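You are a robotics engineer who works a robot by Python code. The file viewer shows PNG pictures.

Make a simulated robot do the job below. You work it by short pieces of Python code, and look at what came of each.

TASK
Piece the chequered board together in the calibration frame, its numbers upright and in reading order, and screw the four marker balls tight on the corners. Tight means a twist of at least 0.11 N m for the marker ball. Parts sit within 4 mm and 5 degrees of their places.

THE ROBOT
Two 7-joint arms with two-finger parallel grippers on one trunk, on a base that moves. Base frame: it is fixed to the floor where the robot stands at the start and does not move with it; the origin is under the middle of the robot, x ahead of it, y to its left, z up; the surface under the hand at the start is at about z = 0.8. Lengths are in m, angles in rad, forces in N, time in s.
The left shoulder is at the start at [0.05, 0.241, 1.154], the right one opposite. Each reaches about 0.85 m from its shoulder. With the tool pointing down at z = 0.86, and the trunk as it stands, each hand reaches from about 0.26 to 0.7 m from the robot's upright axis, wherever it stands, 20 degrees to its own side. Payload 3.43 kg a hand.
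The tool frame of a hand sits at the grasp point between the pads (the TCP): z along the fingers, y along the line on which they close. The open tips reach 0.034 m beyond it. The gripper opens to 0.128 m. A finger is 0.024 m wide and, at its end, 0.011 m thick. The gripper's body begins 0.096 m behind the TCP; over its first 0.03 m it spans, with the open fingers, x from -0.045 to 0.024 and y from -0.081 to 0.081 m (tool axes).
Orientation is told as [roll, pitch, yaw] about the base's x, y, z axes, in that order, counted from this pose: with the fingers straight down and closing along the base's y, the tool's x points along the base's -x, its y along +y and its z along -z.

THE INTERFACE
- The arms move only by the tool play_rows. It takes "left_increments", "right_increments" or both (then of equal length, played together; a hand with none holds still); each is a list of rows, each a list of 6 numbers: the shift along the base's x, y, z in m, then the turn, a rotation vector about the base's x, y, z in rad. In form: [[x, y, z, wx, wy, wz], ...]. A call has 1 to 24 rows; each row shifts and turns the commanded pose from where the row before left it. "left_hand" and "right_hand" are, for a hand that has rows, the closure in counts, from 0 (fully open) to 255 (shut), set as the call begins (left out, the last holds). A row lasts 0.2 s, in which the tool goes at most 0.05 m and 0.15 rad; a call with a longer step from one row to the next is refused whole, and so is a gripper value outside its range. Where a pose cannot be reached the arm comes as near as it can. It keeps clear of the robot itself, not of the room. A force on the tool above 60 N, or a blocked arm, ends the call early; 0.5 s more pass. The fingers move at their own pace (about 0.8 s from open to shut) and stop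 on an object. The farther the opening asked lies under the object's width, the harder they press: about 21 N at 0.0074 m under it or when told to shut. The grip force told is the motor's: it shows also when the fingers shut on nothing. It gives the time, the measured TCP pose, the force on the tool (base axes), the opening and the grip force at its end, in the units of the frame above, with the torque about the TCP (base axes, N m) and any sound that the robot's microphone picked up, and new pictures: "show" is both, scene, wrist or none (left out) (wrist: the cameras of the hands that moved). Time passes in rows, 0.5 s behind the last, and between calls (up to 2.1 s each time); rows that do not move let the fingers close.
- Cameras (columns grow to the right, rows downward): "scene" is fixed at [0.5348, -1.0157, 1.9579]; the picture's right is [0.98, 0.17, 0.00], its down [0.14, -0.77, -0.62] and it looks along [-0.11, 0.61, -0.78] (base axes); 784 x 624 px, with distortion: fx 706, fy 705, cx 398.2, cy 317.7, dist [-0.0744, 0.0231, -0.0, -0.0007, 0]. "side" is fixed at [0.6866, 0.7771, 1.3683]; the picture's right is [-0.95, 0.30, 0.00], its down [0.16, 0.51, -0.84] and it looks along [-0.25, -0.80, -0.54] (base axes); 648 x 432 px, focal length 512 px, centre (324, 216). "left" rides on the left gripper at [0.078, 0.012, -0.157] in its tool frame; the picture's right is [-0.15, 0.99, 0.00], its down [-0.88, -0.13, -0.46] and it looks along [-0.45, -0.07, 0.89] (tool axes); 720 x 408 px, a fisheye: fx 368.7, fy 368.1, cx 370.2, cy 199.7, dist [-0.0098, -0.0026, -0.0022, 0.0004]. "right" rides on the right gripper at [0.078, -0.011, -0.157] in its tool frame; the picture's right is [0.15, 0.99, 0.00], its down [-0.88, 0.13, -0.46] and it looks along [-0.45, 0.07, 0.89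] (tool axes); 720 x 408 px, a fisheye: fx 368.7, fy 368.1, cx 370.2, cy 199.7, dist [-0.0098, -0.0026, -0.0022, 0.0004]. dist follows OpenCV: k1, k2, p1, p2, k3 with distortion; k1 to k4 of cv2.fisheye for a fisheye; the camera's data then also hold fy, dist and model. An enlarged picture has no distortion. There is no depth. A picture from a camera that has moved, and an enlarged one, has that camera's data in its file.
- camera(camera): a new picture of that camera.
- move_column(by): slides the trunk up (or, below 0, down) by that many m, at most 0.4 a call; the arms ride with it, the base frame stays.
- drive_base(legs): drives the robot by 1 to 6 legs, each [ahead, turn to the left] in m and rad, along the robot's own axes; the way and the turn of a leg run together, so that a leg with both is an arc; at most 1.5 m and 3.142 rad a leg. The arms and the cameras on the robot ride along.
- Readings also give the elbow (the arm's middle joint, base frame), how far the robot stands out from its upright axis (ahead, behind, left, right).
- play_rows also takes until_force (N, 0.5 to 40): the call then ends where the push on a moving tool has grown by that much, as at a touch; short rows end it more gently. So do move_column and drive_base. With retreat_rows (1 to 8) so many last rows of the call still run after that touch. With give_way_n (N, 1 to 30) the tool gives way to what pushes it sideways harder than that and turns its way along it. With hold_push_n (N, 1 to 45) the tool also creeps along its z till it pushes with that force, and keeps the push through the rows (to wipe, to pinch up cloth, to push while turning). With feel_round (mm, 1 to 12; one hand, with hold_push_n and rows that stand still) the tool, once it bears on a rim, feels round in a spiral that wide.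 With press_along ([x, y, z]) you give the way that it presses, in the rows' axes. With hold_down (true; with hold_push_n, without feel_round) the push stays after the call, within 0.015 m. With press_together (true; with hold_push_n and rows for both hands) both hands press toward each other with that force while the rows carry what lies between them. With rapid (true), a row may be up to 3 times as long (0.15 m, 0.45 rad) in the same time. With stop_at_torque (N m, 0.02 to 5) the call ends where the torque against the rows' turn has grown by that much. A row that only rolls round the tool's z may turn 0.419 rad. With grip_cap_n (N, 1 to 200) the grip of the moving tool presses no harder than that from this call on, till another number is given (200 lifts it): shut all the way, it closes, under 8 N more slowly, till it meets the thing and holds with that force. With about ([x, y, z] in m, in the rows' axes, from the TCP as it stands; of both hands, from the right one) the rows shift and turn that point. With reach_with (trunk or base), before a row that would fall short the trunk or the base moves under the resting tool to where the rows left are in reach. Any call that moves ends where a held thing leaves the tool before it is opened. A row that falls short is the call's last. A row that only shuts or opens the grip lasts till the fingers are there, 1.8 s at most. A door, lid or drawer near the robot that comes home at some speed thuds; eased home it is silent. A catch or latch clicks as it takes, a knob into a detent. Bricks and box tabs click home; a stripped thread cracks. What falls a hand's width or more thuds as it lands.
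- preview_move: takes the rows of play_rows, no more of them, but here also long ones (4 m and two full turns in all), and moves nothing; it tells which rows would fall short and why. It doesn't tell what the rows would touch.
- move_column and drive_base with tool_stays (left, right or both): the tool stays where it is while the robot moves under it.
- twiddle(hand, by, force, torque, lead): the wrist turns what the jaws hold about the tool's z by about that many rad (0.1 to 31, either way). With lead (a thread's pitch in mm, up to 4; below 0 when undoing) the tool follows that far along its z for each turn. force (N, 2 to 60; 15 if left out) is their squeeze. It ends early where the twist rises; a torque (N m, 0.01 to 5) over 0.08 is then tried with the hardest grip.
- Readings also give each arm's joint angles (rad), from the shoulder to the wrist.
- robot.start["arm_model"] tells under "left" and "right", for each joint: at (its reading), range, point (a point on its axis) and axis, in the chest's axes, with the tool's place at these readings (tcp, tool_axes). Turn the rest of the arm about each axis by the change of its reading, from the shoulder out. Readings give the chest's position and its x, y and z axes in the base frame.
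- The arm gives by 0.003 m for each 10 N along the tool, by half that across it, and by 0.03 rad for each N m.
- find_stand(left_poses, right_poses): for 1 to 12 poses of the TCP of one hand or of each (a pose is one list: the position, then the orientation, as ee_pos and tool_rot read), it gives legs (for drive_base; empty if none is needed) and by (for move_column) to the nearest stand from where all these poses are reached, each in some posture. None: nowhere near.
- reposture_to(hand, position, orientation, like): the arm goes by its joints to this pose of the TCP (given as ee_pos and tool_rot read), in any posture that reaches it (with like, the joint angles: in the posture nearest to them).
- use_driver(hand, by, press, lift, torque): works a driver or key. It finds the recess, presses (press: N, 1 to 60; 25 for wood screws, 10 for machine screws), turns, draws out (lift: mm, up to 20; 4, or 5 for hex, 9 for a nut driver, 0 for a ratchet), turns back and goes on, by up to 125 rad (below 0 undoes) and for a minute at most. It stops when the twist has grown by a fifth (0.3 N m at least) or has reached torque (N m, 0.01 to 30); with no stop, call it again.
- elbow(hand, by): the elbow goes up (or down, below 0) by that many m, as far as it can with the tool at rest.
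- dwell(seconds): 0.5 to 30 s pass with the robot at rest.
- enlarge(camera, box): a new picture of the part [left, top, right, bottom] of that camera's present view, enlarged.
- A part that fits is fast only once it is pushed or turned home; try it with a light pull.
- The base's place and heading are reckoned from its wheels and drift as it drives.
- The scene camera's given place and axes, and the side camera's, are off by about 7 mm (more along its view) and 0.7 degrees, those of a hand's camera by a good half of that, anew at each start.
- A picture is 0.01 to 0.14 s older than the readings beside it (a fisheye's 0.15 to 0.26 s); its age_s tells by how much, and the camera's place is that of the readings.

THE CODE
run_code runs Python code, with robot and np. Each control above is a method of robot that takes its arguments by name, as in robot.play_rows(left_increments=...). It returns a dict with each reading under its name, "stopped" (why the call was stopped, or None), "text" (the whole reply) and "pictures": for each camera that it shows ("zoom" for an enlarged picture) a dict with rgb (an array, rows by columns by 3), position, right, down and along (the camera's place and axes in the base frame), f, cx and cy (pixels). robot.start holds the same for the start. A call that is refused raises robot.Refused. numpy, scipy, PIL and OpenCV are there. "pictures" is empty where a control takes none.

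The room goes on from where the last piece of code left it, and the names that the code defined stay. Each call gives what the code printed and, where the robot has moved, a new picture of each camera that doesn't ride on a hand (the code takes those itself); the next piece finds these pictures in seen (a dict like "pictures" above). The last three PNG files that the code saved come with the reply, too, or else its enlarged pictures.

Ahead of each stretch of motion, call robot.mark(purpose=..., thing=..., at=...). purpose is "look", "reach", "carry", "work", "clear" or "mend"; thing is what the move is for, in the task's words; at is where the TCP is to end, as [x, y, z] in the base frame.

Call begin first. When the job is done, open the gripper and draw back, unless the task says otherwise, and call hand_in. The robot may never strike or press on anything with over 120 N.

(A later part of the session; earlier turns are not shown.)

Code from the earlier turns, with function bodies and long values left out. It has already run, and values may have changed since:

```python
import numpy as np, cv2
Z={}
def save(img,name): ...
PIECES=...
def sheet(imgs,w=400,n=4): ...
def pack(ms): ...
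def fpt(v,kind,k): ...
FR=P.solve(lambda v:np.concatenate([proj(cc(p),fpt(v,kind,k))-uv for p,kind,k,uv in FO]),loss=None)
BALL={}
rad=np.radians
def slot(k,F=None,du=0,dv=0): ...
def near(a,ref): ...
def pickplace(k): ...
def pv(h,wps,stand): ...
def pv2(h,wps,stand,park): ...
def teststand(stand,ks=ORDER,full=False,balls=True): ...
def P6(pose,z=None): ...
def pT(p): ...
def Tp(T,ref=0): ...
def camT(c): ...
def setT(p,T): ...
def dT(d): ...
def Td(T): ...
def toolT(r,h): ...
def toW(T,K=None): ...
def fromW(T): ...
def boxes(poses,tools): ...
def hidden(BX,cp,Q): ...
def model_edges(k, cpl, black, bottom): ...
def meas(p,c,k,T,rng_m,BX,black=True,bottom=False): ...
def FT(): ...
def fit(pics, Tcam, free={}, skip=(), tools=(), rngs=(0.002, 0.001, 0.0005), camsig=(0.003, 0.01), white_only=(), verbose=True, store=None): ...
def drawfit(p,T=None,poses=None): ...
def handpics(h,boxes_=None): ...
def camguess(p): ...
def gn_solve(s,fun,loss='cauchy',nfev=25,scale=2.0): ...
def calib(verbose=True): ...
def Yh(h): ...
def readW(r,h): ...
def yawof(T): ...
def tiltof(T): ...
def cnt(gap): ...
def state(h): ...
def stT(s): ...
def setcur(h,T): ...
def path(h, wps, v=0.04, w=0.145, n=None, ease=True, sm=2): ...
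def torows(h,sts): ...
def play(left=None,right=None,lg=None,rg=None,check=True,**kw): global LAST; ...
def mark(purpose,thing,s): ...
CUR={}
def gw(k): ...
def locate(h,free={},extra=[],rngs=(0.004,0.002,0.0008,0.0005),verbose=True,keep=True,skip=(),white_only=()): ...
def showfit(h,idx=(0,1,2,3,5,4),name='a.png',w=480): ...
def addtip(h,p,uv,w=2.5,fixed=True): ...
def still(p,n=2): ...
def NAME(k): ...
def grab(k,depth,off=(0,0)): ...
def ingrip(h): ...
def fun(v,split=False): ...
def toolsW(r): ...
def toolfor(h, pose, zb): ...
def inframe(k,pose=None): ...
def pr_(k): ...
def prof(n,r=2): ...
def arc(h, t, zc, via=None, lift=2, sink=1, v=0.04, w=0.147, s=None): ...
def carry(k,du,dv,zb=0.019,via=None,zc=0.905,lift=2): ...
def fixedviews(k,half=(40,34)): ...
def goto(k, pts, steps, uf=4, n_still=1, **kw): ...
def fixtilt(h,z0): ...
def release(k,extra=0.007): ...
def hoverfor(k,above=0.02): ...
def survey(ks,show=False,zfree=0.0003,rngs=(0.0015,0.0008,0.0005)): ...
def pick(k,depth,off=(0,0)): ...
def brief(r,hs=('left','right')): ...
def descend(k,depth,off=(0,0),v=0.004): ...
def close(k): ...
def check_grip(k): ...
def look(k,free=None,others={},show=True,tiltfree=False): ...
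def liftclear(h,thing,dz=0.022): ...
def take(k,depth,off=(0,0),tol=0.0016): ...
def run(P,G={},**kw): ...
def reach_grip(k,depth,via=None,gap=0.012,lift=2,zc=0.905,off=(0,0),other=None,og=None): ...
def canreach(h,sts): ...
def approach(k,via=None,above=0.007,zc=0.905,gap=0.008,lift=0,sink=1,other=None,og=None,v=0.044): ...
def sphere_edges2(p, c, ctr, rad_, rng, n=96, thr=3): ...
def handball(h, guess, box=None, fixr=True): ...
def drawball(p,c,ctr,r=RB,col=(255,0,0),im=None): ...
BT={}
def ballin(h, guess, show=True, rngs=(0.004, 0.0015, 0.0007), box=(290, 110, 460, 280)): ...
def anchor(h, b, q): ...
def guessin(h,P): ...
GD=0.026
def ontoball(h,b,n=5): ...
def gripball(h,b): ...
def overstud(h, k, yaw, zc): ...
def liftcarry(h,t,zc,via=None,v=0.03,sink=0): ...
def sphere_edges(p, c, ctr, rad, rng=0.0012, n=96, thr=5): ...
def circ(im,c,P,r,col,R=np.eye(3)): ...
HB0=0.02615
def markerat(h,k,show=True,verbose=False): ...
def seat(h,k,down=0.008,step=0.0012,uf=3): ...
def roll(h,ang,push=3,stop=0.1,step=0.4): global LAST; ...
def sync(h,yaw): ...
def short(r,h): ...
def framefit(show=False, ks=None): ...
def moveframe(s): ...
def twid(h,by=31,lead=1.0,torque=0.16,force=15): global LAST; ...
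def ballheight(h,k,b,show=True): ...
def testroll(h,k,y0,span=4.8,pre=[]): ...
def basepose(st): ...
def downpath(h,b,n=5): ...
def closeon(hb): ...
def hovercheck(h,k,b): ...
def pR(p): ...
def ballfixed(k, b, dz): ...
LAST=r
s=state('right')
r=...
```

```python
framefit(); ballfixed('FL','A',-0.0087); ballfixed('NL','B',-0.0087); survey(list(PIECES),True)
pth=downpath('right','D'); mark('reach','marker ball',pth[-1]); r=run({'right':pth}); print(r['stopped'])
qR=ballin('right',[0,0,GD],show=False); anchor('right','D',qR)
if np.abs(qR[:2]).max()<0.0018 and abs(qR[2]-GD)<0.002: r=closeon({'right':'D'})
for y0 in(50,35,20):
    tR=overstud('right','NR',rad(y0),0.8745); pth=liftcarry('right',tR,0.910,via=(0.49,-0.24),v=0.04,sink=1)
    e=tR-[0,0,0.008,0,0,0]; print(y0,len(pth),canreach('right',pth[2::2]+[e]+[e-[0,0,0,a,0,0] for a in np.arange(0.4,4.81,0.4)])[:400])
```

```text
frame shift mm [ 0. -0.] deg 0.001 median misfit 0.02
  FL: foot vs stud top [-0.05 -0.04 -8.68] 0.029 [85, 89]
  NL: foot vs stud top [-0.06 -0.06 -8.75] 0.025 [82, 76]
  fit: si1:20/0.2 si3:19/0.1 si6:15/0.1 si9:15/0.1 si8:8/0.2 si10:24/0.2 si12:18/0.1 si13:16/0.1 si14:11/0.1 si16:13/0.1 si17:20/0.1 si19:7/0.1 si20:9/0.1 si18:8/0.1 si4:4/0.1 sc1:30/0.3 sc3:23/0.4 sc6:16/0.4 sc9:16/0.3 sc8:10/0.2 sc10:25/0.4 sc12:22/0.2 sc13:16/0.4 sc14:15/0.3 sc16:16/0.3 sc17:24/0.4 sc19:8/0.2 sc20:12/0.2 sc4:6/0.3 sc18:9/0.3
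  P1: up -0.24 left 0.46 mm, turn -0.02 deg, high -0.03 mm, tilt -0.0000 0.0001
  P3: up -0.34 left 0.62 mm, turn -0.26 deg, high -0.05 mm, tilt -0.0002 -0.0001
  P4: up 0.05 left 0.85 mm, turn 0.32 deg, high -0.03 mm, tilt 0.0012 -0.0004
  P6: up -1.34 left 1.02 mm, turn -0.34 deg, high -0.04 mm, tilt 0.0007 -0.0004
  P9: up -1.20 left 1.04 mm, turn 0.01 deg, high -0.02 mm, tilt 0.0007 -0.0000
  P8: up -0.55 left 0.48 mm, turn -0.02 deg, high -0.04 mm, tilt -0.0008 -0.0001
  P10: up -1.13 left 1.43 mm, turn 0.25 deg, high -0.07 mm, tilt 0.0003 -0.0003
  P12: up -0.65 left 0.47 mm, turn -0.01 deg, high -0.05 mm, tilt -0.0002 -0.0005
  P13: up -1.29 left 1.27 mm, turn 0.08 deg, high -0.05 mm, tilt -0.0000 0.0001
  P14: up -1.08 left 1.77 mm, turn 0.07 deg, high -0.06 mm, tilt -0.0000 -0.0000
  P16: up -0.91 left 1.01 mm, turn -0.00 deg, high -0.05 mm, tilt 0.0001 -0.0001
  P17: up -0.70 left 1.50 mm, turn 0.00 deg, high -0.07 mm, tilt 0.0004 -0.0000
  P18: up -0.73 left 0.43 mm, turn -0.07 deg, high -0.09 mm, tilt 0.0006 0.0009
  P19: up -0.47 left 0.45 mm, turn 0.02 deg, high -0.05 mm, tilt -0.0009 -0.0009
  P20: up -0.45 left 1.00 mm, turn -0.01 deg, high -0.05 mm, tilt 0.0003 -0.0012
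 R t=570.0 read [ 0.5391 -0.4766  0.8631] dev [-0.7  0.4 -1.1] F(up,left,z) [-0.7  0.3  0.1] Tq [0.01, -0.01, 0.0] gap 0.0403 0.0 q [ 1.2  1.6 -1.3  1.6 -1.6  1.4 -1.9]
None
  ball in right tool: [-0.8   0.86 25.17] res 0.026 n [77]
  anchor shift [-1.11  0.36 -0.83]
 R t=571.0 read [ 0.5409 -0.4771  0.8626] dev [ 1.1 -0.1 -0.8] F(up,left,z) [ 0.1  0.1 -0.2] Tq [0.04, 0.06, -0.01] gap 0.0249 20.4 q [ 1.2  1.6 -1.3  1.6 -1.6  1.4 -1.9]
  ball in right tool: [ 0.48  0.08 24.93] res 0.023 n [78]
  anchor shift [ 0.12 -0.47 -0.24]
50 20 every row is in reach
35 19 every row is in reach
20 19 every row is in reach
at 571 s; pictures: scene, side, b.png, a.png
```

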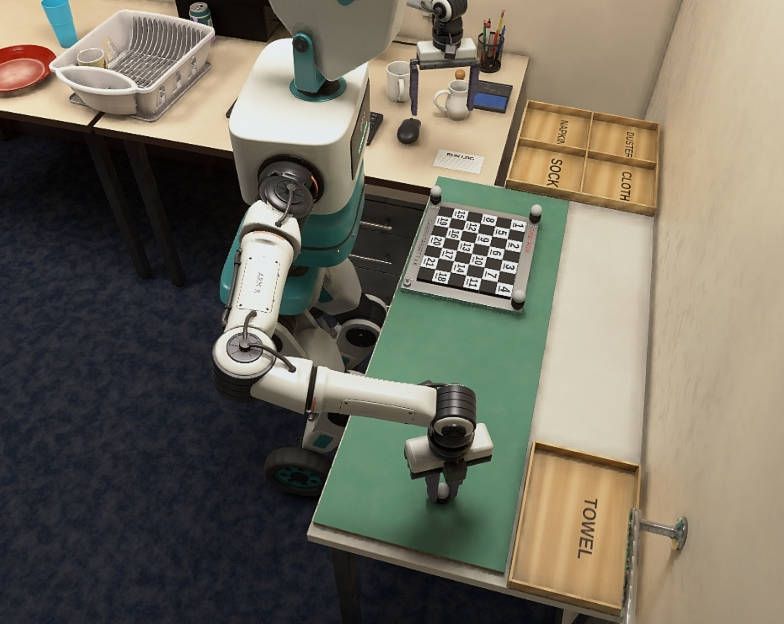

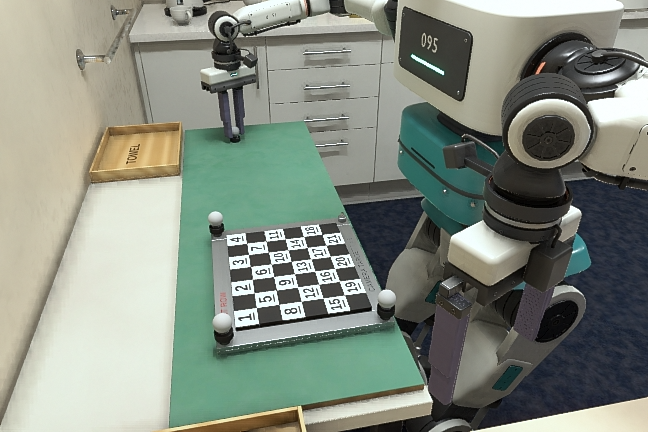

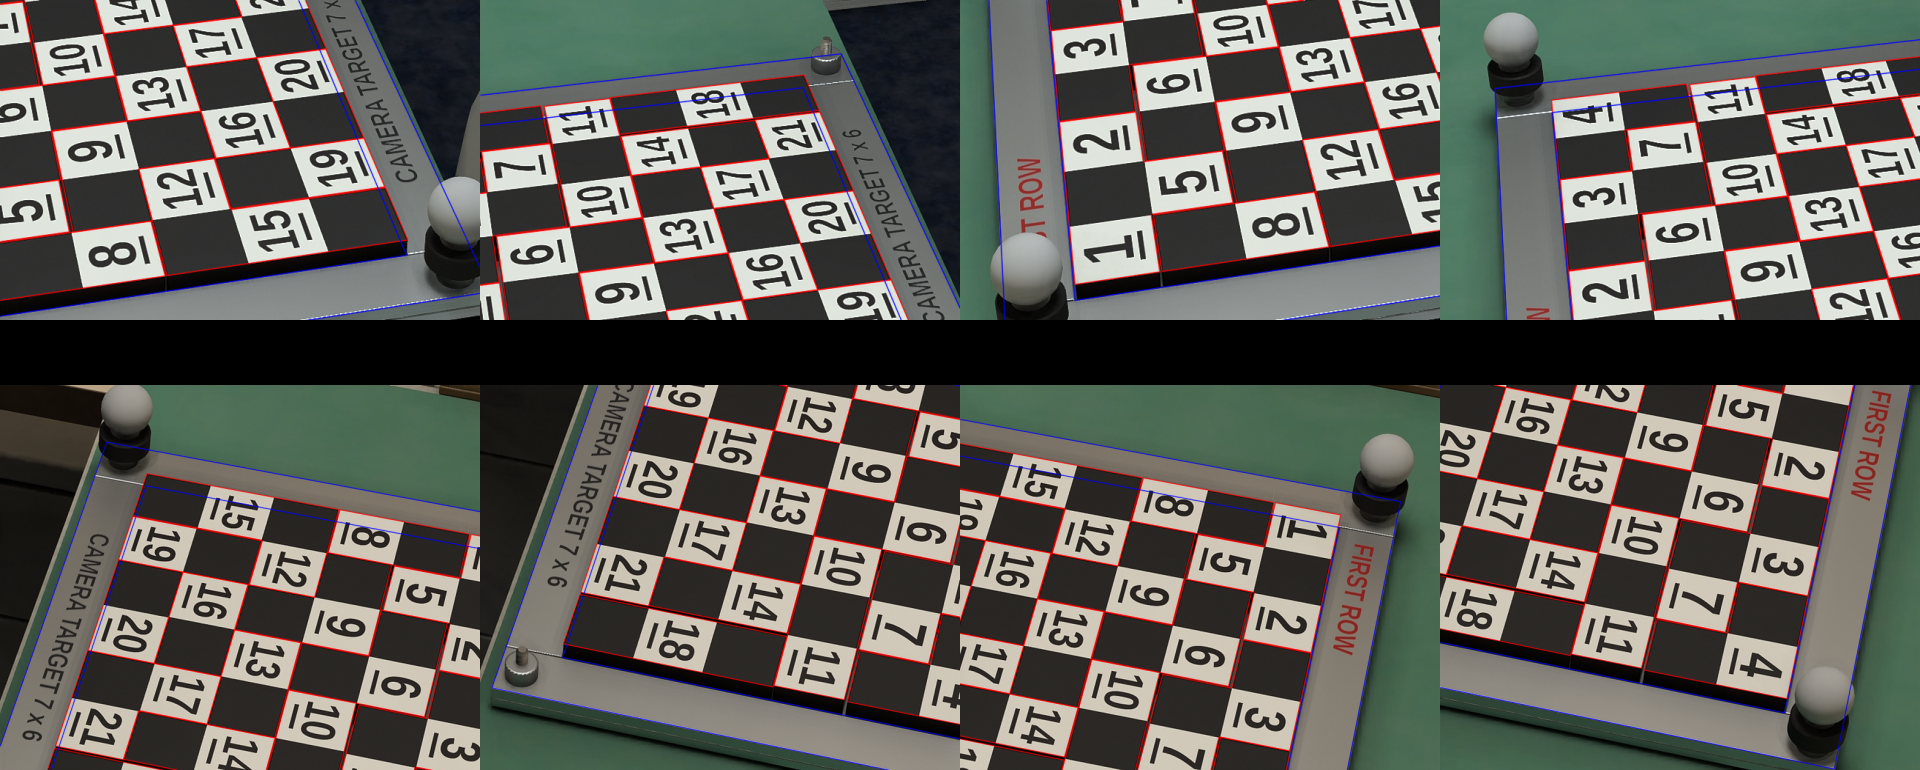

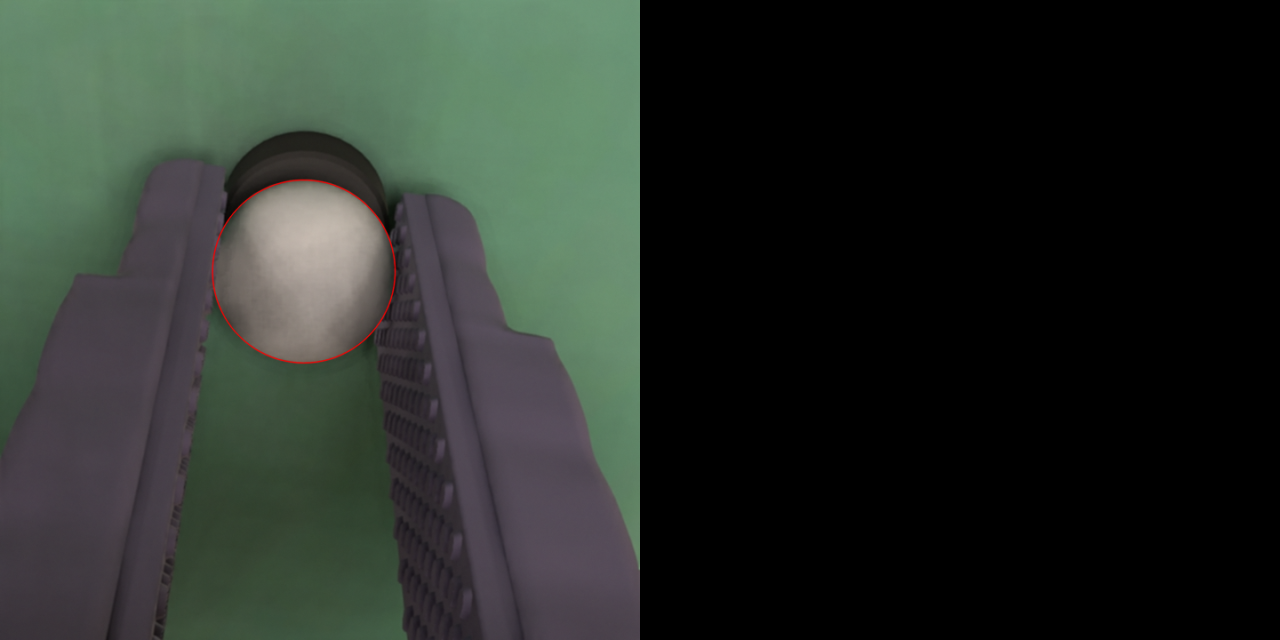

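```python
tR=overstud('right','NR',rad(45),0.8745); pth=liftcarry('right',tR,0.910,via=(0.49,-0.24),v=0.04,sink=1)
mark('carry','marker ball',tR); r=run({'right':still(pth,3)}); print(r['stopped'],LAST['right_elbow'])
BALL['D']=(CUR['right']@np.r_[BT['right'],1])[:3]
save(sheet(hovercheck('right','NR','D'),620,3),'a.png')
```

```text
R t=575.7 read [ 0.4054 -0.0093  0.8987] dev [ 0.5 -0.2 -0.7] F(up,left,z) [ 0.  -0.3 -1.1] Tq [0.02, 0.0, -0.01] gap 0.0248 20.3 q [ 1.3  0.5 -1.5  2.4 -1.7  1.7 -2. ]
None [0.4905, -0.2949, 1.0928]
  ball in right tool: [ 0.69 -0.03 24.53] res 0.038 n [91]
  fit: riF:11/0.1 ri10:2/0.3 ri17:6/0.3
 right at [ 0.4062 -0.0091  0.8987  0.7789 -0.0006  0.0019] vs cmd mm [ 1.39 -0.   -0.78] rot [-0.0006  0.0019 -0.0065] sd [0.15 0.13 0.22 1.05 1.19 0.77]
  marker vs stud NR: xy [ 1.34 -0.01] foot 2.57 mm over the stud top; tilt [-0.0006  0.0019]
at 576 s; pictures: scene, side, a.png
```

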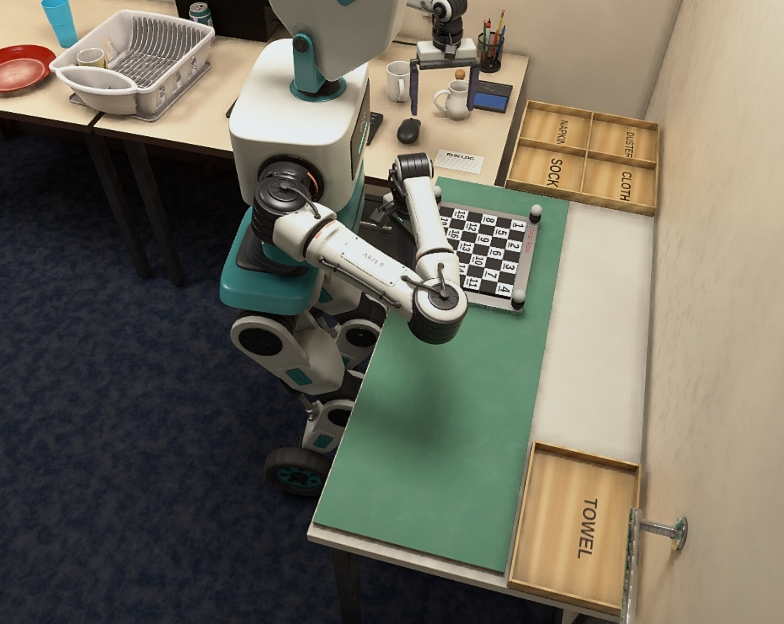

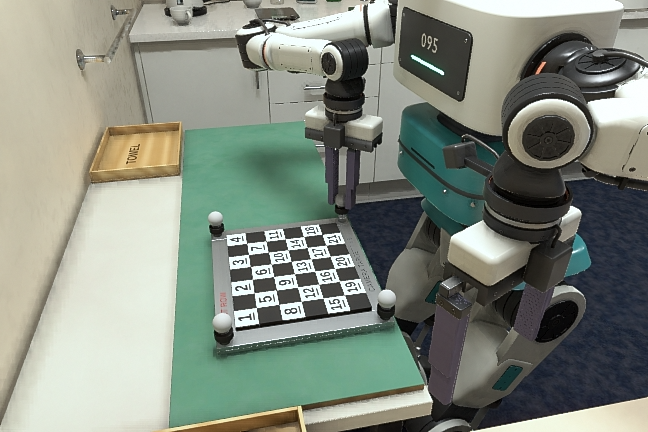

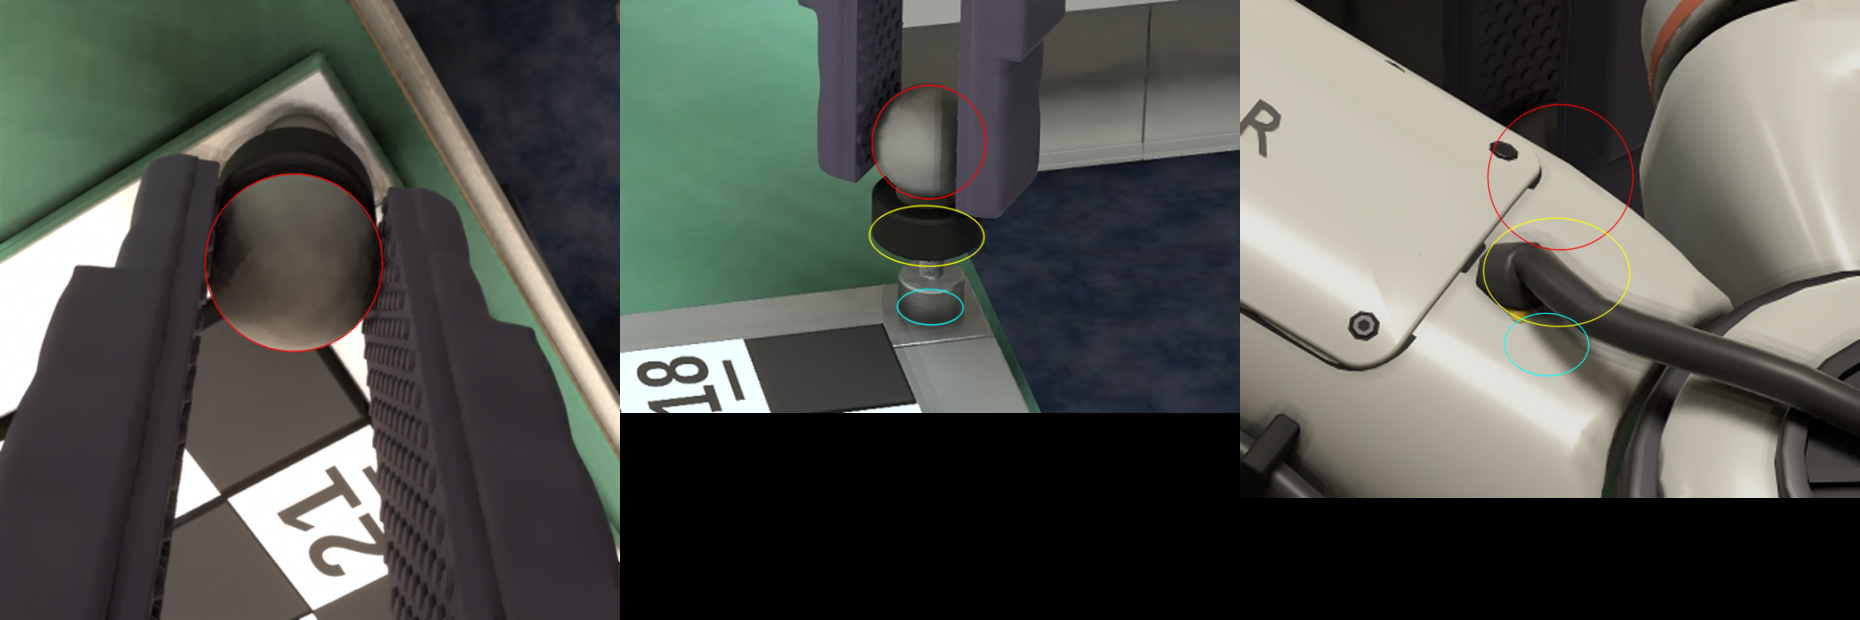

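```python
BT['right']=np.array([0.0006,0.0,0.0247])
r=seat('right','NR',down=0.0065,step=0.0012,uf=3); print(r['stopped'])
framefit(); save(sheet(hovercheck('right','NR','D'),620,3),'a.png'); print([l for l in r['text'].split('\n') if 'allow' in l])
```

```text
R t=577.8 read [ 0.4057 -0.0084  0.8906] dev [0. 0. 0.] F(up,left,z) [-1.4  0.5  1. ] Tq [-0.03, -0.02, -0.04] gap 0.0248 20.6 q [ 1.3  0.5 -1.5  2.4 -1.7  1.7 -2. ]
   stopped in row 8 (right hand): the force on the tool changed by as much as was asked; the commanded pose now lies on the row's line, as far along as the tool got ["stopped in row 8 (right hand): the force on the tool changed by as much as was asked; the commanded pose now lies on the row's line, as far along as the tool got"]
stopped in row 8 (right hand): the force on the tool changed by as much as was asked; the commanded pose now lies on the row's line, as far along as the tool got
  frame shift mm [ 0.08 -0.08] deg 0.038 median misfit 0.01
  ball in right tool: [ 0.65 -0.01 24.61] res 0.043 n [91]
  fit: riF:10/0.0 ri10:2/0.2 ri17:4/0.2
 right at [ 0.4051 -0.0093  0.8907  0.7773 -0.0017  0.0017] vs cmd mm [-0.57 -0.85  0.07] rot [-0.0005  0.0004 -0.0021] sd [0.17 0.13 0.24 1.06 1.24 0.81]
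  marker vs stud NR: xy [ 0.02 -0.22] foot -5.14 mm over the stud top; tilt [-0.0017  0.0017]
["right joints allow a turn about the tool's z of: [5.061, -1.047]"]
at 578 s; pictures: scene, side, a.png
```

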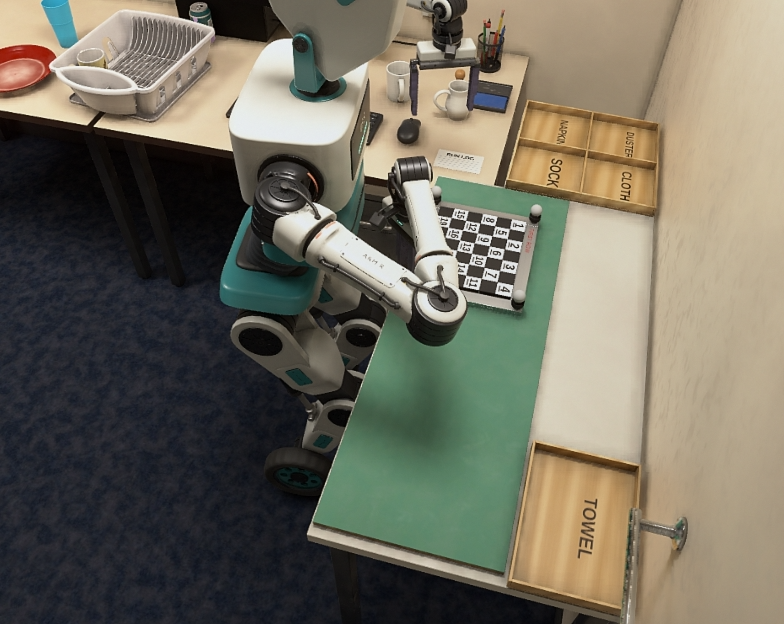

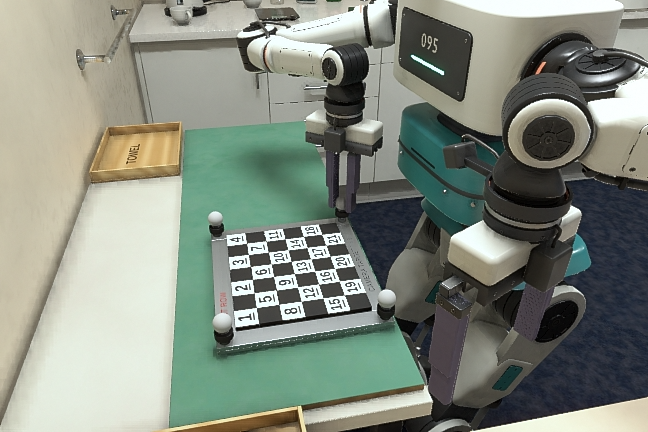

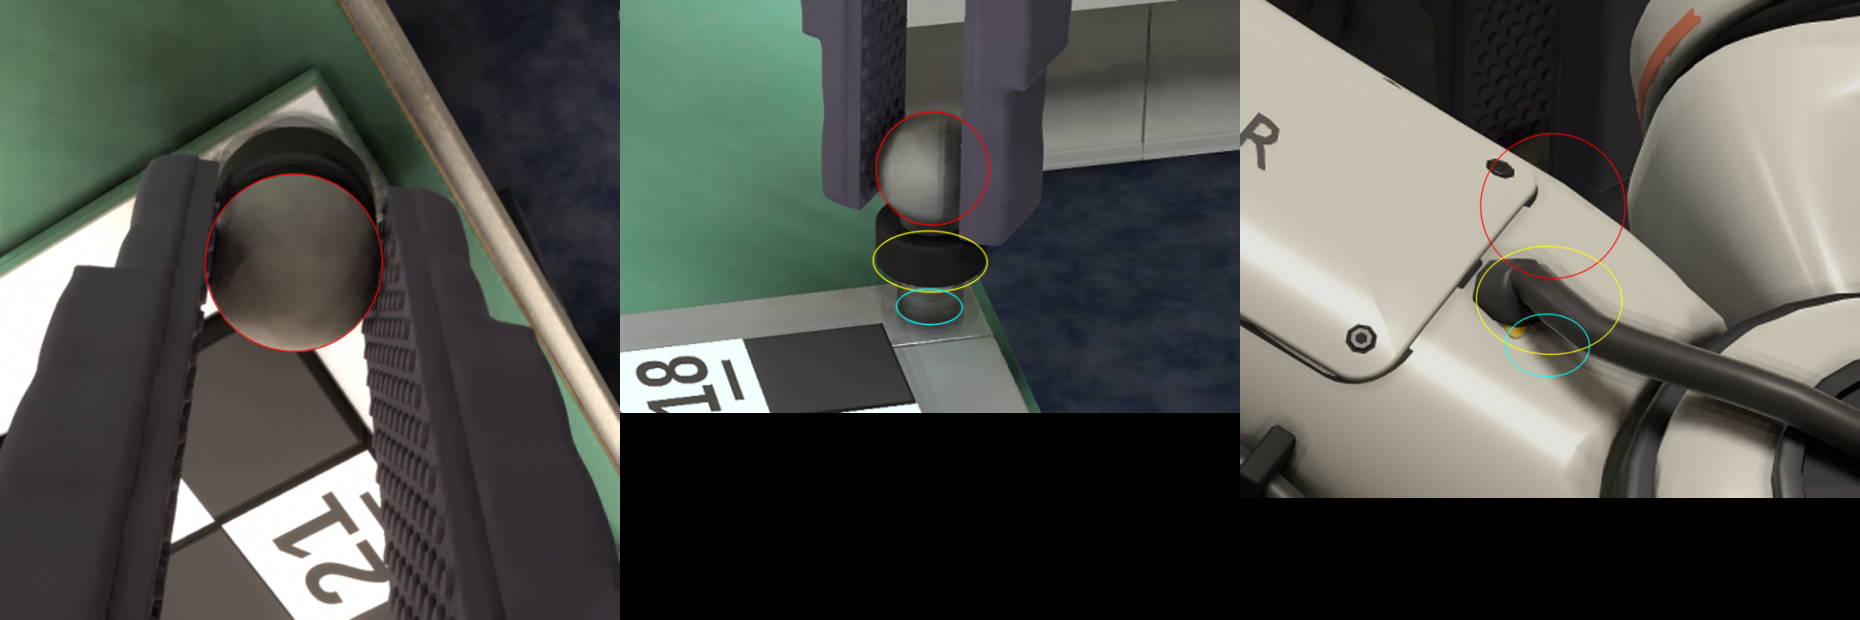

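```python
h='right'; ang=4.55; n=13; f=np.r_[0.5,np.ones(n-2),0.5]; f=f/f.sum()*ang
s=state(h); mark('work','marker ball',s); rows=[[0,0,0,0,0,-float(a)] for a in f]+[[0]*6]
print(robot.preview_move(right_increments=rows)['text']); q0=LAST[h+'_joint angles'][6]
ab=(CUR[h][:3,:3]@np.r_[BT[h][:2],0]).round(5).tolist(); print(ab)
try: r=robot.play_rows(right_increments=rows,hold_push_n=3,stop_at_torque=0.1,about=ab)
except robot.Refused as e:
    print('refused',e); r=robot.play_rows(right_increments=rows,hold_push_n=3,stop_at_torque=0.1)
LAST=r; sync(h,s[3]-(r[h+'_joint angles'][6]-q0)); print(short(r,h))
framefit(); ims=ballfixed('NR','D',-0.0055); q=ballin('right',BT['right'],show=False); save(sheet([Z['ballpic']]+ims,620,3),'a.png'); print(LAST['right_elbow'],state('right'))
```

```text
every row is in reach
[-0.00043, -0.00042, 0.0]
time_s: 581.1
right_ee_pos: [0.4042, -0.0108, 0.8891]
right_tool_rot: [-0.003, -0.003, 2.513]
right_ft_force: [-3.4, -0.5, 3.2]
right_wrist_torque: [-0.02, 0.04, -0.03]
right_finger_gap: 0.0248
right_finger_force: 20.3
right_joint angles: [0.97, 0.417, -1.187, 2.398, -1.885, 2.03, 2.471]
right joints allow a turn about the tool's z of: [0.524, -5.585]
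  frame shift mm [0.02 0.  ] deg 0.005 median misfit 0.01
  NR: foot vs stud top [ 0.33  1.15 -4.69] 0.043 [29, 17]
  ball in right tool: [ 0.68  0.01 24.51] res 0.045 n [87]
[0.4593, -0.2804, 0.9963] [ 0.40515523 -0.00851785  0.88953266 -3.77075529  0.00371982  0.00125634]
at 581 s; pictures: scene, side, a.png
```

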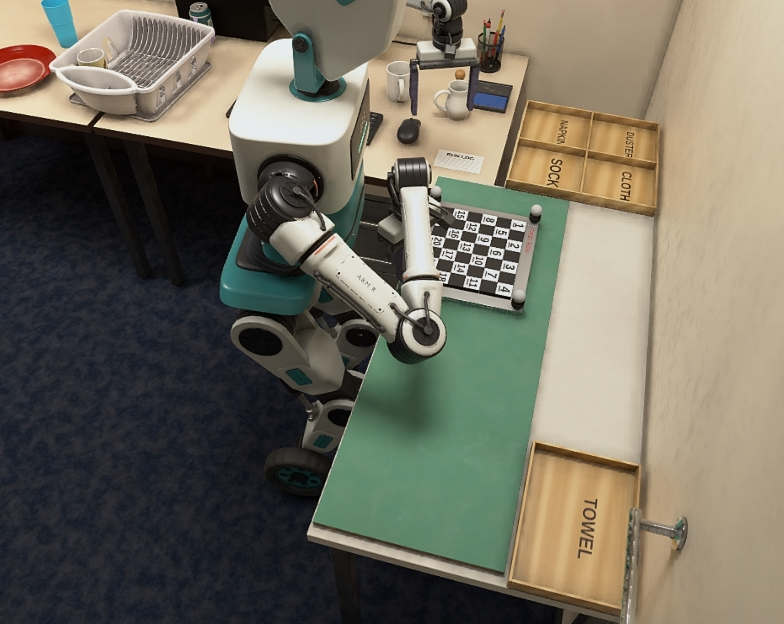

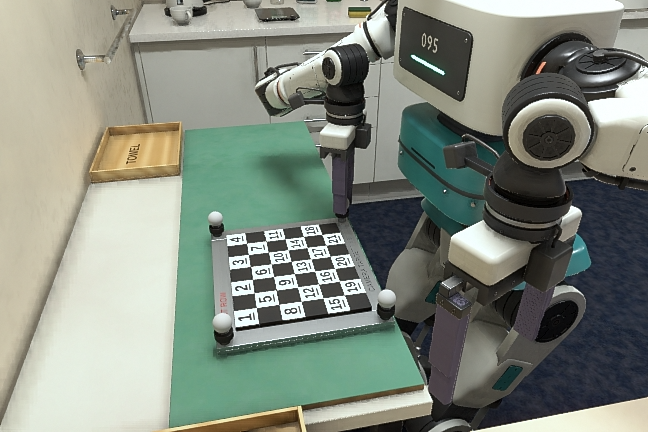

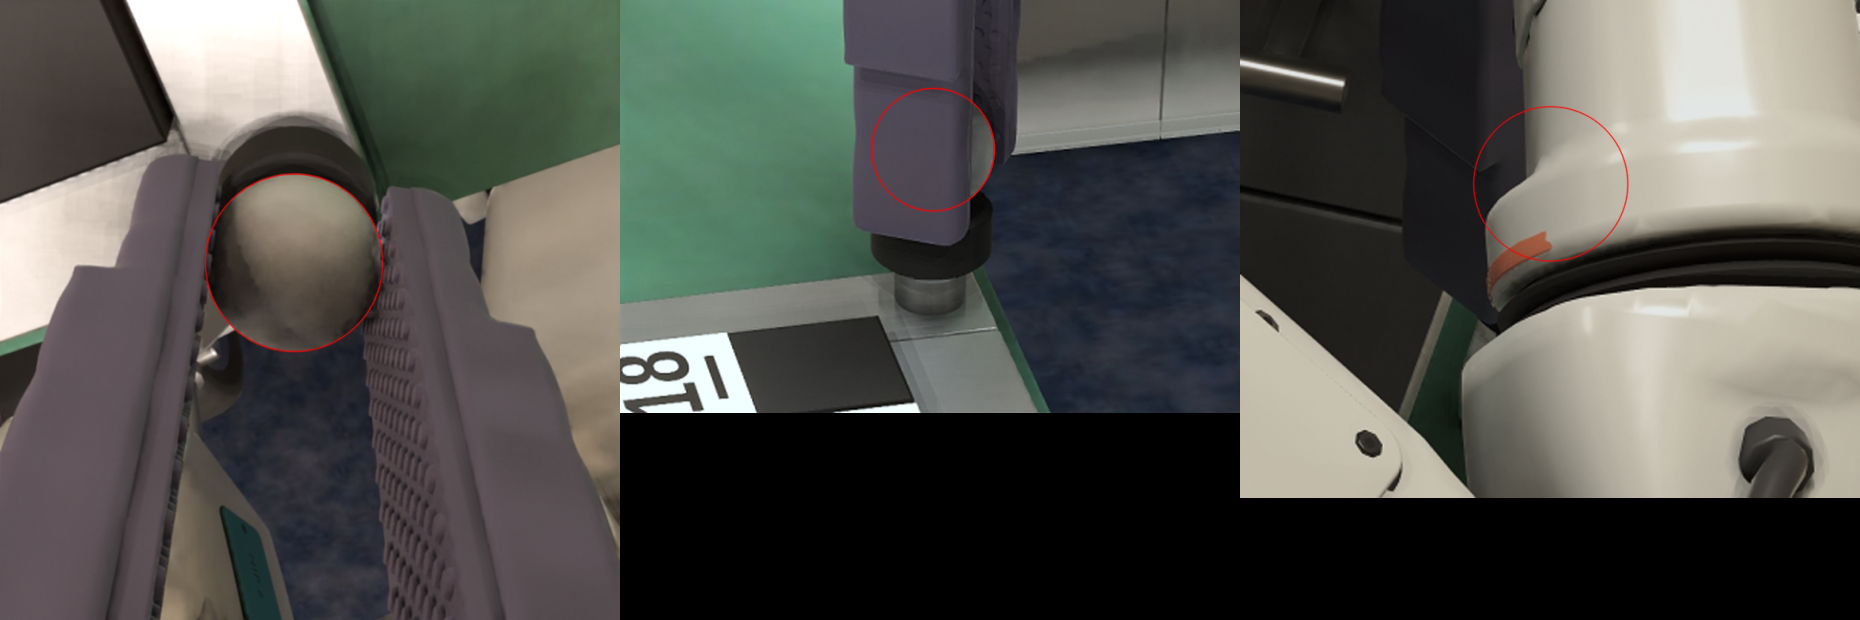

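```python
BALL['D']=fpt(FR,'stud','NR')+[0,0,HB0-0.0055]; anchor('right','D',BT['right'])
save(sheet(hovercheck('right','NR','D'),620,3),'a.png')
```

```text
anchor shift [-0.98 -0.74  0.83]
  ball in right tool: [ 0.68  0.01 24.53] res 0.036 n [85]
  fit: ri3:1/0.3 ri10:7/0.4 ri13:4/0.2 ri14:4/0.3 ri16:4/0.3 ri17:16/0.3 ri18:7/0.6 ri19:1/0.8 ri20:6/0.3 riF:11/0.1
 right at [ 0.4039 -0.0093  0.8902 -3.746   0.003  -0.0005] vs cmd mm [-0.29 -0.08 -0.16] rot [-0.0007 -0.0019  0.0248] sd [0.06 0.03 0.11 0.59 0.57 0.24]
  marker vs stud NR: xy [-0.24 -0.09] foot -5.66 mm over the stud top; tilt [ 0.003  -0.0005]
at 581 s; pictures: a.png
```

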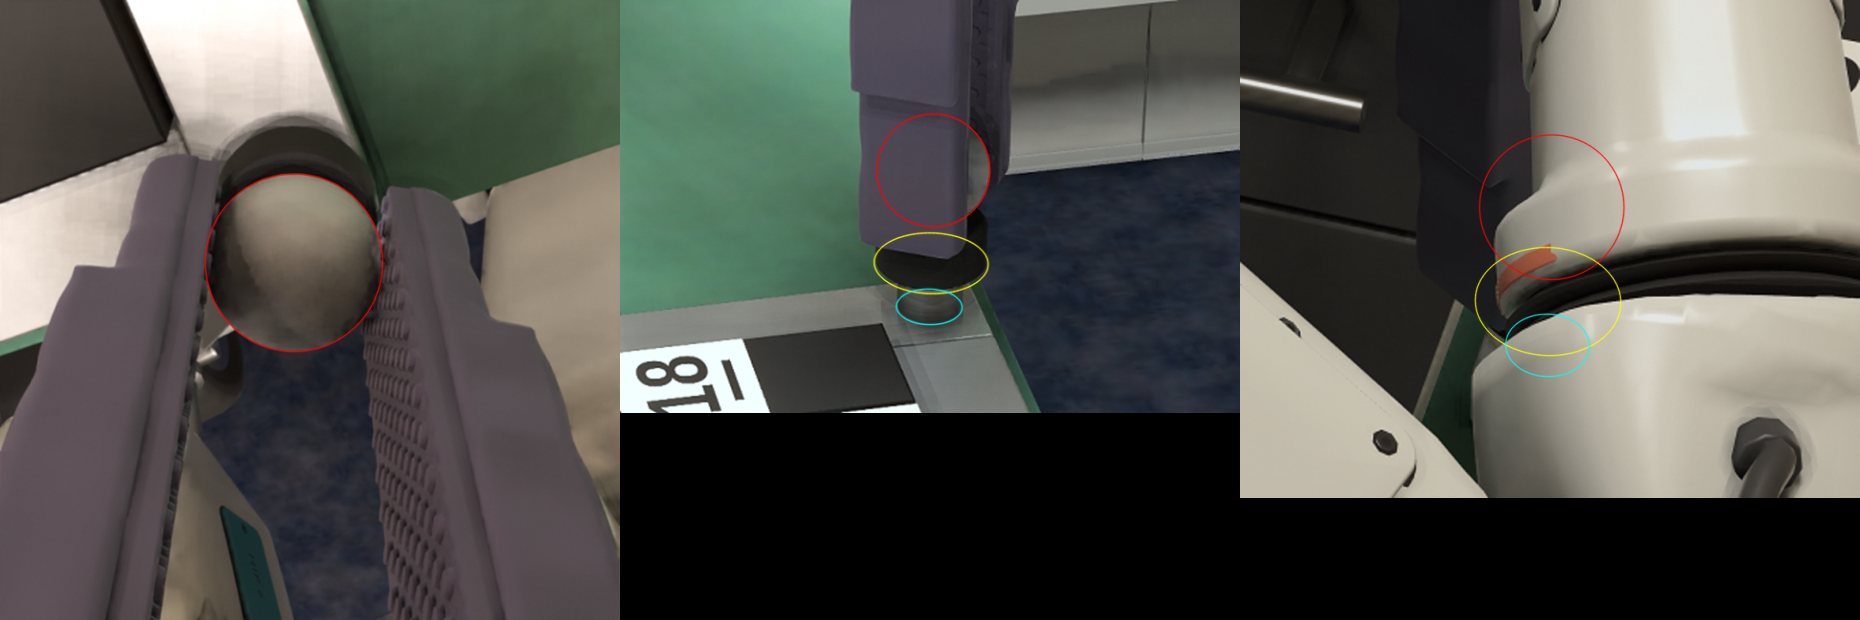

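```python
h='right'; s=state(h); mark('work','marker ball',s); play(right=[s],rg=0.038,check=False); q0=LAST[h+'_joint angles'][6]
rows=[[0,-0.0004,0,0,0,0.14]]+[[0,0,0,0,0,0.4]]*9+[[0,0,0,0,0,0.2]]+[[0]*6]
pv=robot.preview_move(right_increments=rows)['text']; print(pv,LAST['right_finger_gap'])
if pv.startswith('every') and LAST['right_finger_gap']>0.035:
    r=robot.play_rows(right_increments=rows); LAST=r; sync(h,s[3]+3.94); print(short(r,h),r['right_elbow'])
    q=ballin('right',[0,0,0.024]); anchor('right','D',q)
```

```text
R t=582.3 read [ 0.4052 -0.0085  0.8895] dev [ 1.3  0.8 -0.7] F(up,left,z) [ 0.2 -0.5  0.1] Tq [0.01, 0.02, 0.0] gap 0.0377 0.1 q [ 1.   0.4 -1.2  2.4 -1.9  2.   2.5]
every row is in reach 0.0377
time_s: 584.9
right_ee_pos: [0.4031, -0.011, 0.8883]
right_tool_rot: [-0.001, -0.005, 0.178]
right_ft_force: [0.2, -0.4, 0.5]
right_wrist_torque: [-0.02, 0.0, -0.01]
right_finger_gap: 0.0377
right_finger_force: 0.0
right_joint angles: [1.482, 0.49, -1.63, 2.402, -1.703, 1.562, -1.361]
right joints allow a turn about the tool's z of: [4.363, -1.571] [0.4954, -0.2979, 1.1318]
  ball in right tool: [-0.27 -0.7  23.71] res 0.041 n [94]
  anchor shift [-0.16 -0.23  0.48]
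at 585 s; pictures: scene, side, a.png
```

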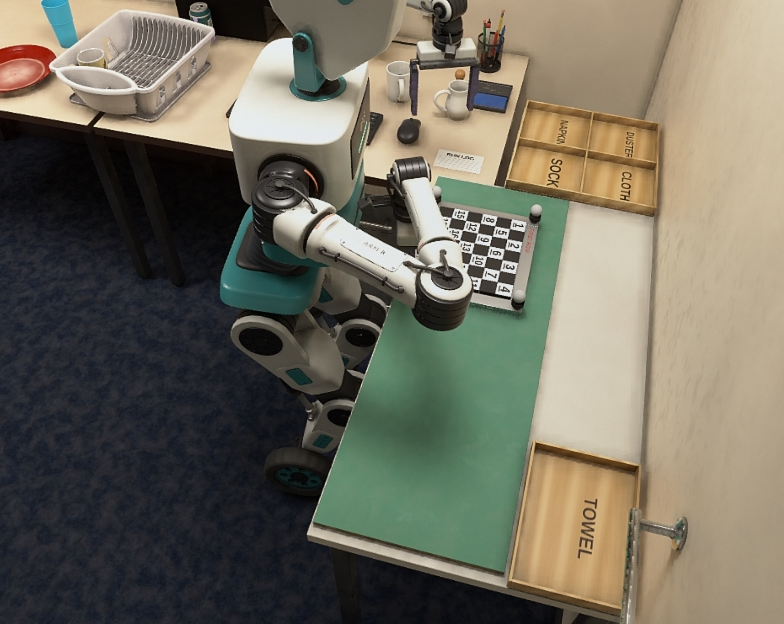

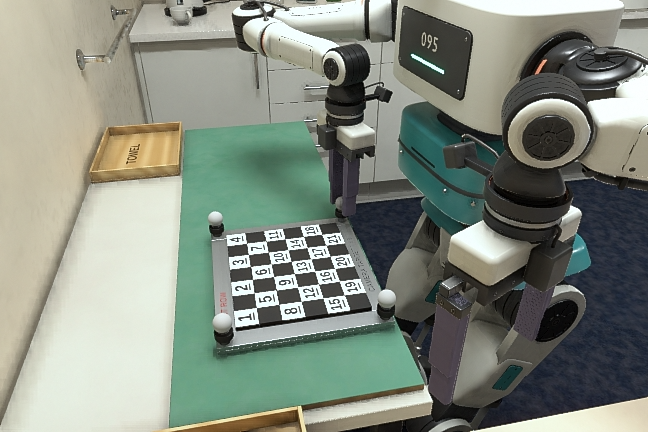

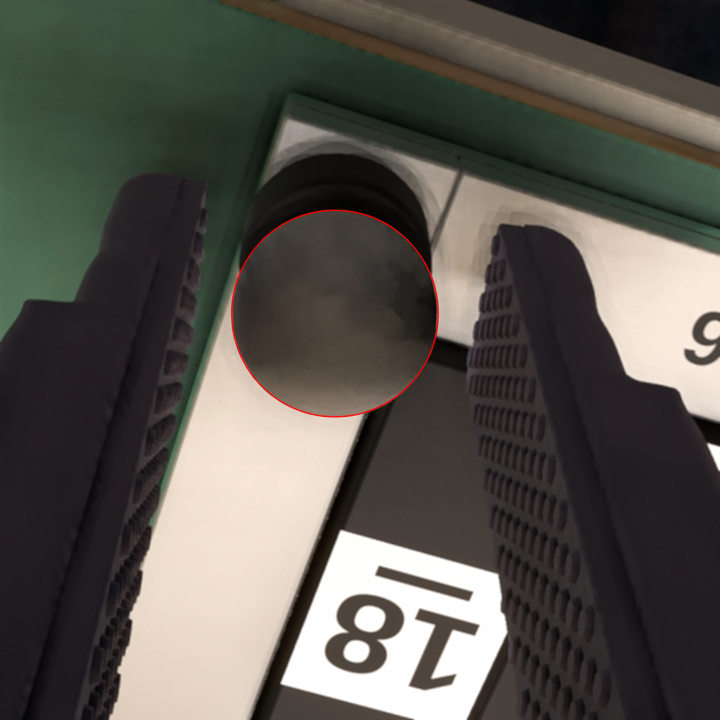

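```python
r=twid('right',torque=0.165); print(r['stopped'],r['right_elbow'])
framefit(); BALL['D']=fpt(FR,'stud','NR')+[0,0,HB0-0.0085]; BT['right']=ballin('right',[0,0,0.024],show=False); anchor('right','D',BT['right'])
save(sheet(hovercheck('right','NR','D'),620,3),'a.png')
```

```text
time_s: 646.2
right_ee_pos: [0.4045, -0.0108, 0.8851]
right_tool_rot: [0.013, -0.005, 2.425]
right_ft_force: [0.9, 0.8, 0.2]
right_mean force: [-0.2, 0.07, -0.09]
right_wrist_torque: [-0.03, -0.04, 0.0]
right_finger_gap: 0.0406
right_finger_force: 0.0
right_joint angles: [1.028, 0.44, -1.26, 2.384, -1.868, 1.958, 2.569]
fingers rolled: 19.722
strokes: 7
None [0.4648, -0.2872, 1.0115]
  frame shift mm [ 0.02 -0.01] deg 0.002 median misfit 0.01
  ball in right tool: [ 0.53 -0.02 23.31] res 0.024 n [83]
  anchor shift [-0.92 -0.52  0.45]
  ball in right tool: [ 0.52 -0.02 23.31] res 0.020 n [83]
  fit: ri3:2/0.4 ri10:8/0.2 ri13:4/0.2 ri14:4/0.2 ri16:3/0.2 ri17:17/0.2 ri18:6/0.4 ri20:6/0.1 riF:11/0.1
 right at [ 0.4044 -0.0093  0.8859 -3.8583 -0.0061  0.0106] vs cmd mm [-0.14 -0.23 -0.06] rot [ 0.0009 -0.0023  0.0004] sd [0.06 0.03 0.1  0.57 0.51 0.28]
  marker vs stud NR: xy [-0.09 -0.21] foot -8.56 mm over the stud top; tilt [-0.0061  0.0106]
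at 646 s; pictures: scene, side, a.png
```

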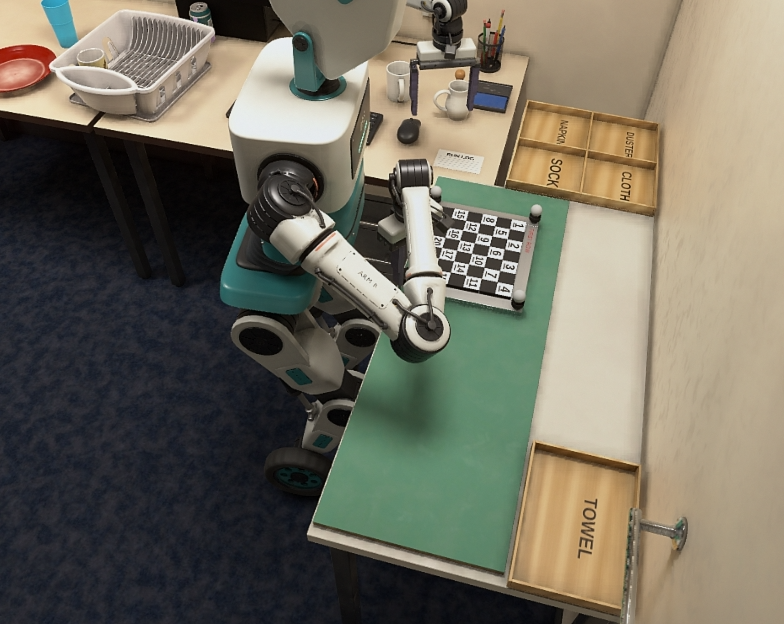

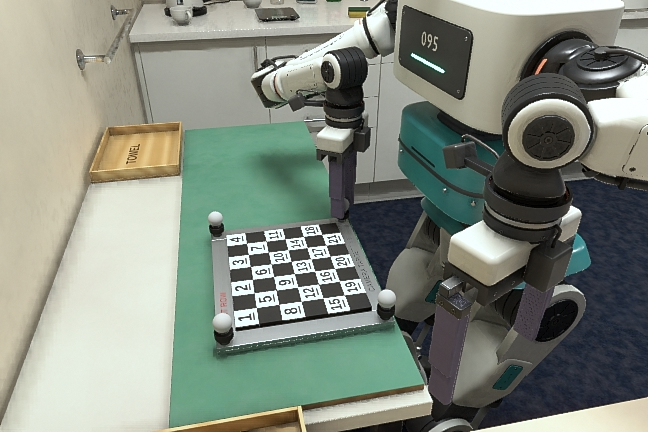

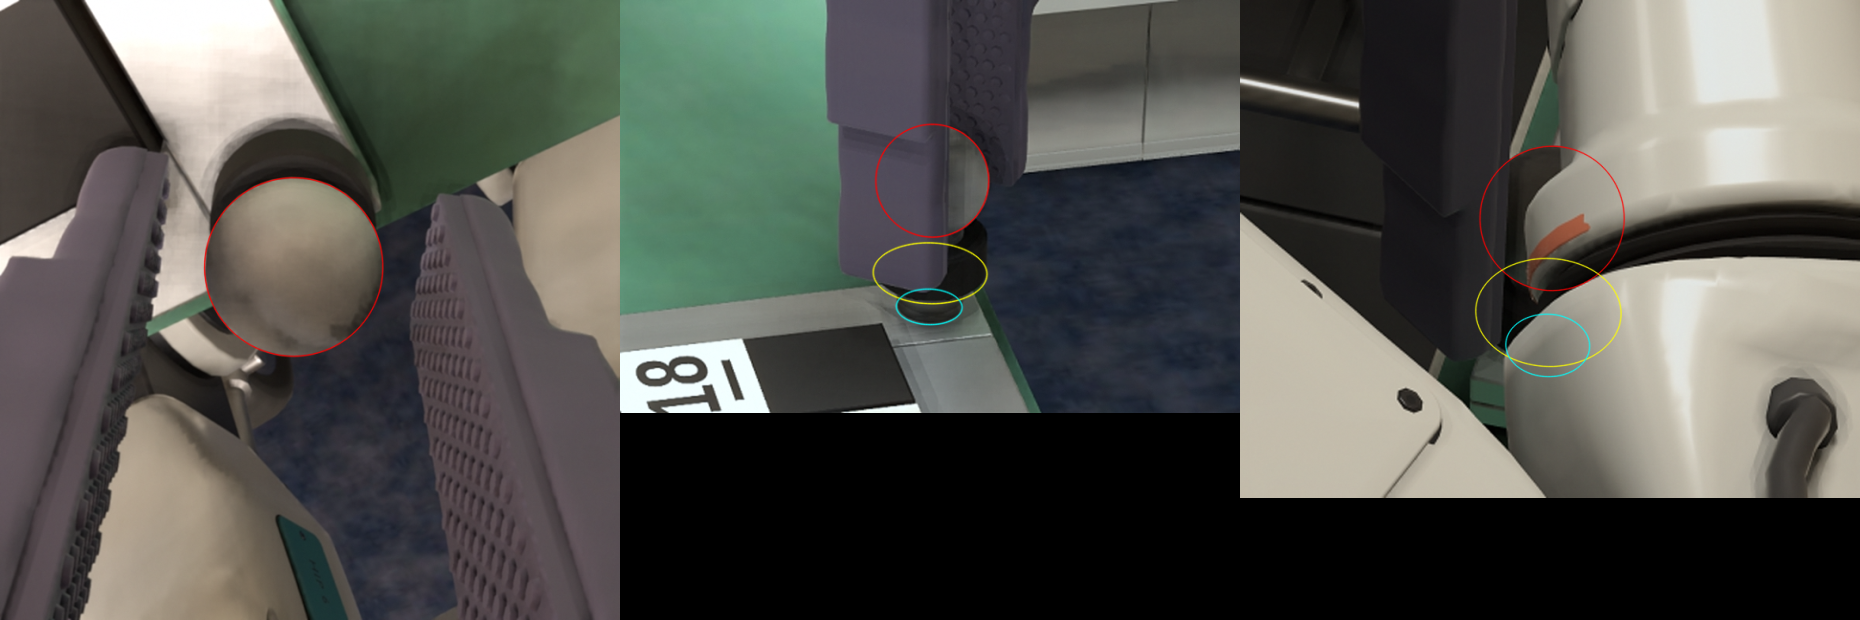

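```python
r=twid('right',by=15,torque=0.165); print(r['stopped'],r['right_elbow'])
framefit(); BALL['D']=fpt(FR,'stud','NR')+[0,0,HB0-0.0087]; BT['right']=ballin('right',[0,0,0.024],show=False); anchor('right','D',BT['right'])
save(sheet(hovercheck('right','NR','D'),620,3),'a.png')
```

```text
time_s: 666.5
right_ee_pos: [0.4047, -0.0112, 0.8852]
right_tool_rot: [-0.003, 0.012, -0.417]
right_ft_force: [0.7, 0.2, 0.6]
right_mean force: [-0.1, -0.03, -0.01]
right_wrist_torque: [0.04, 0.01, -0.01]
right_finger_gap: 0.0403
right_finger_force: 0.1
right_joint angles: [1.299, 0.497, -1.489, 2.388, -1.759, 1.703, -0.817]
fingers rolled: 0.541
strokes: 2
stopped: the twist at the wrist rose to the torque asked for
the twist at the wrist rose to the torque asked for [0.487, -0.2985, 1.0841]
  frame shift mm [0.   0.01] deg -0.003 median misfit 0.01
  ball in right tool: [-0.32 -0.04 23.76] res 0.026 n [79]
  anchor shift [-0.99 -0.46  0.6 ]
  ball in right tool: [-0.32 -0.04 23.75] res 0.025 n [78]
  fit: ri17:13/0.2 riF:14/0.2 ri16:1/0.2 ri19:2/0.3 ri20:7/0.3 ri10:3/0.1 ri13:3/0.1 ri14:2/0.1
 right at [ 0.4046 -0.0096  0.8858 -0.4161  0.0013  0.0143] vs cmd mm [-0.05 -0.25 -0.42] rot [-0.0003  0.0015  0.0014] sd [0.08 0.05 0.16 0.74 0.62 0.38]
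  marker vs stud NR: xy [-0.09 -0.26] foot -9.12 mm over the stud top; tilt [0.0013 0.0143]
at 667 s; pictures: scene, side, a.png
```

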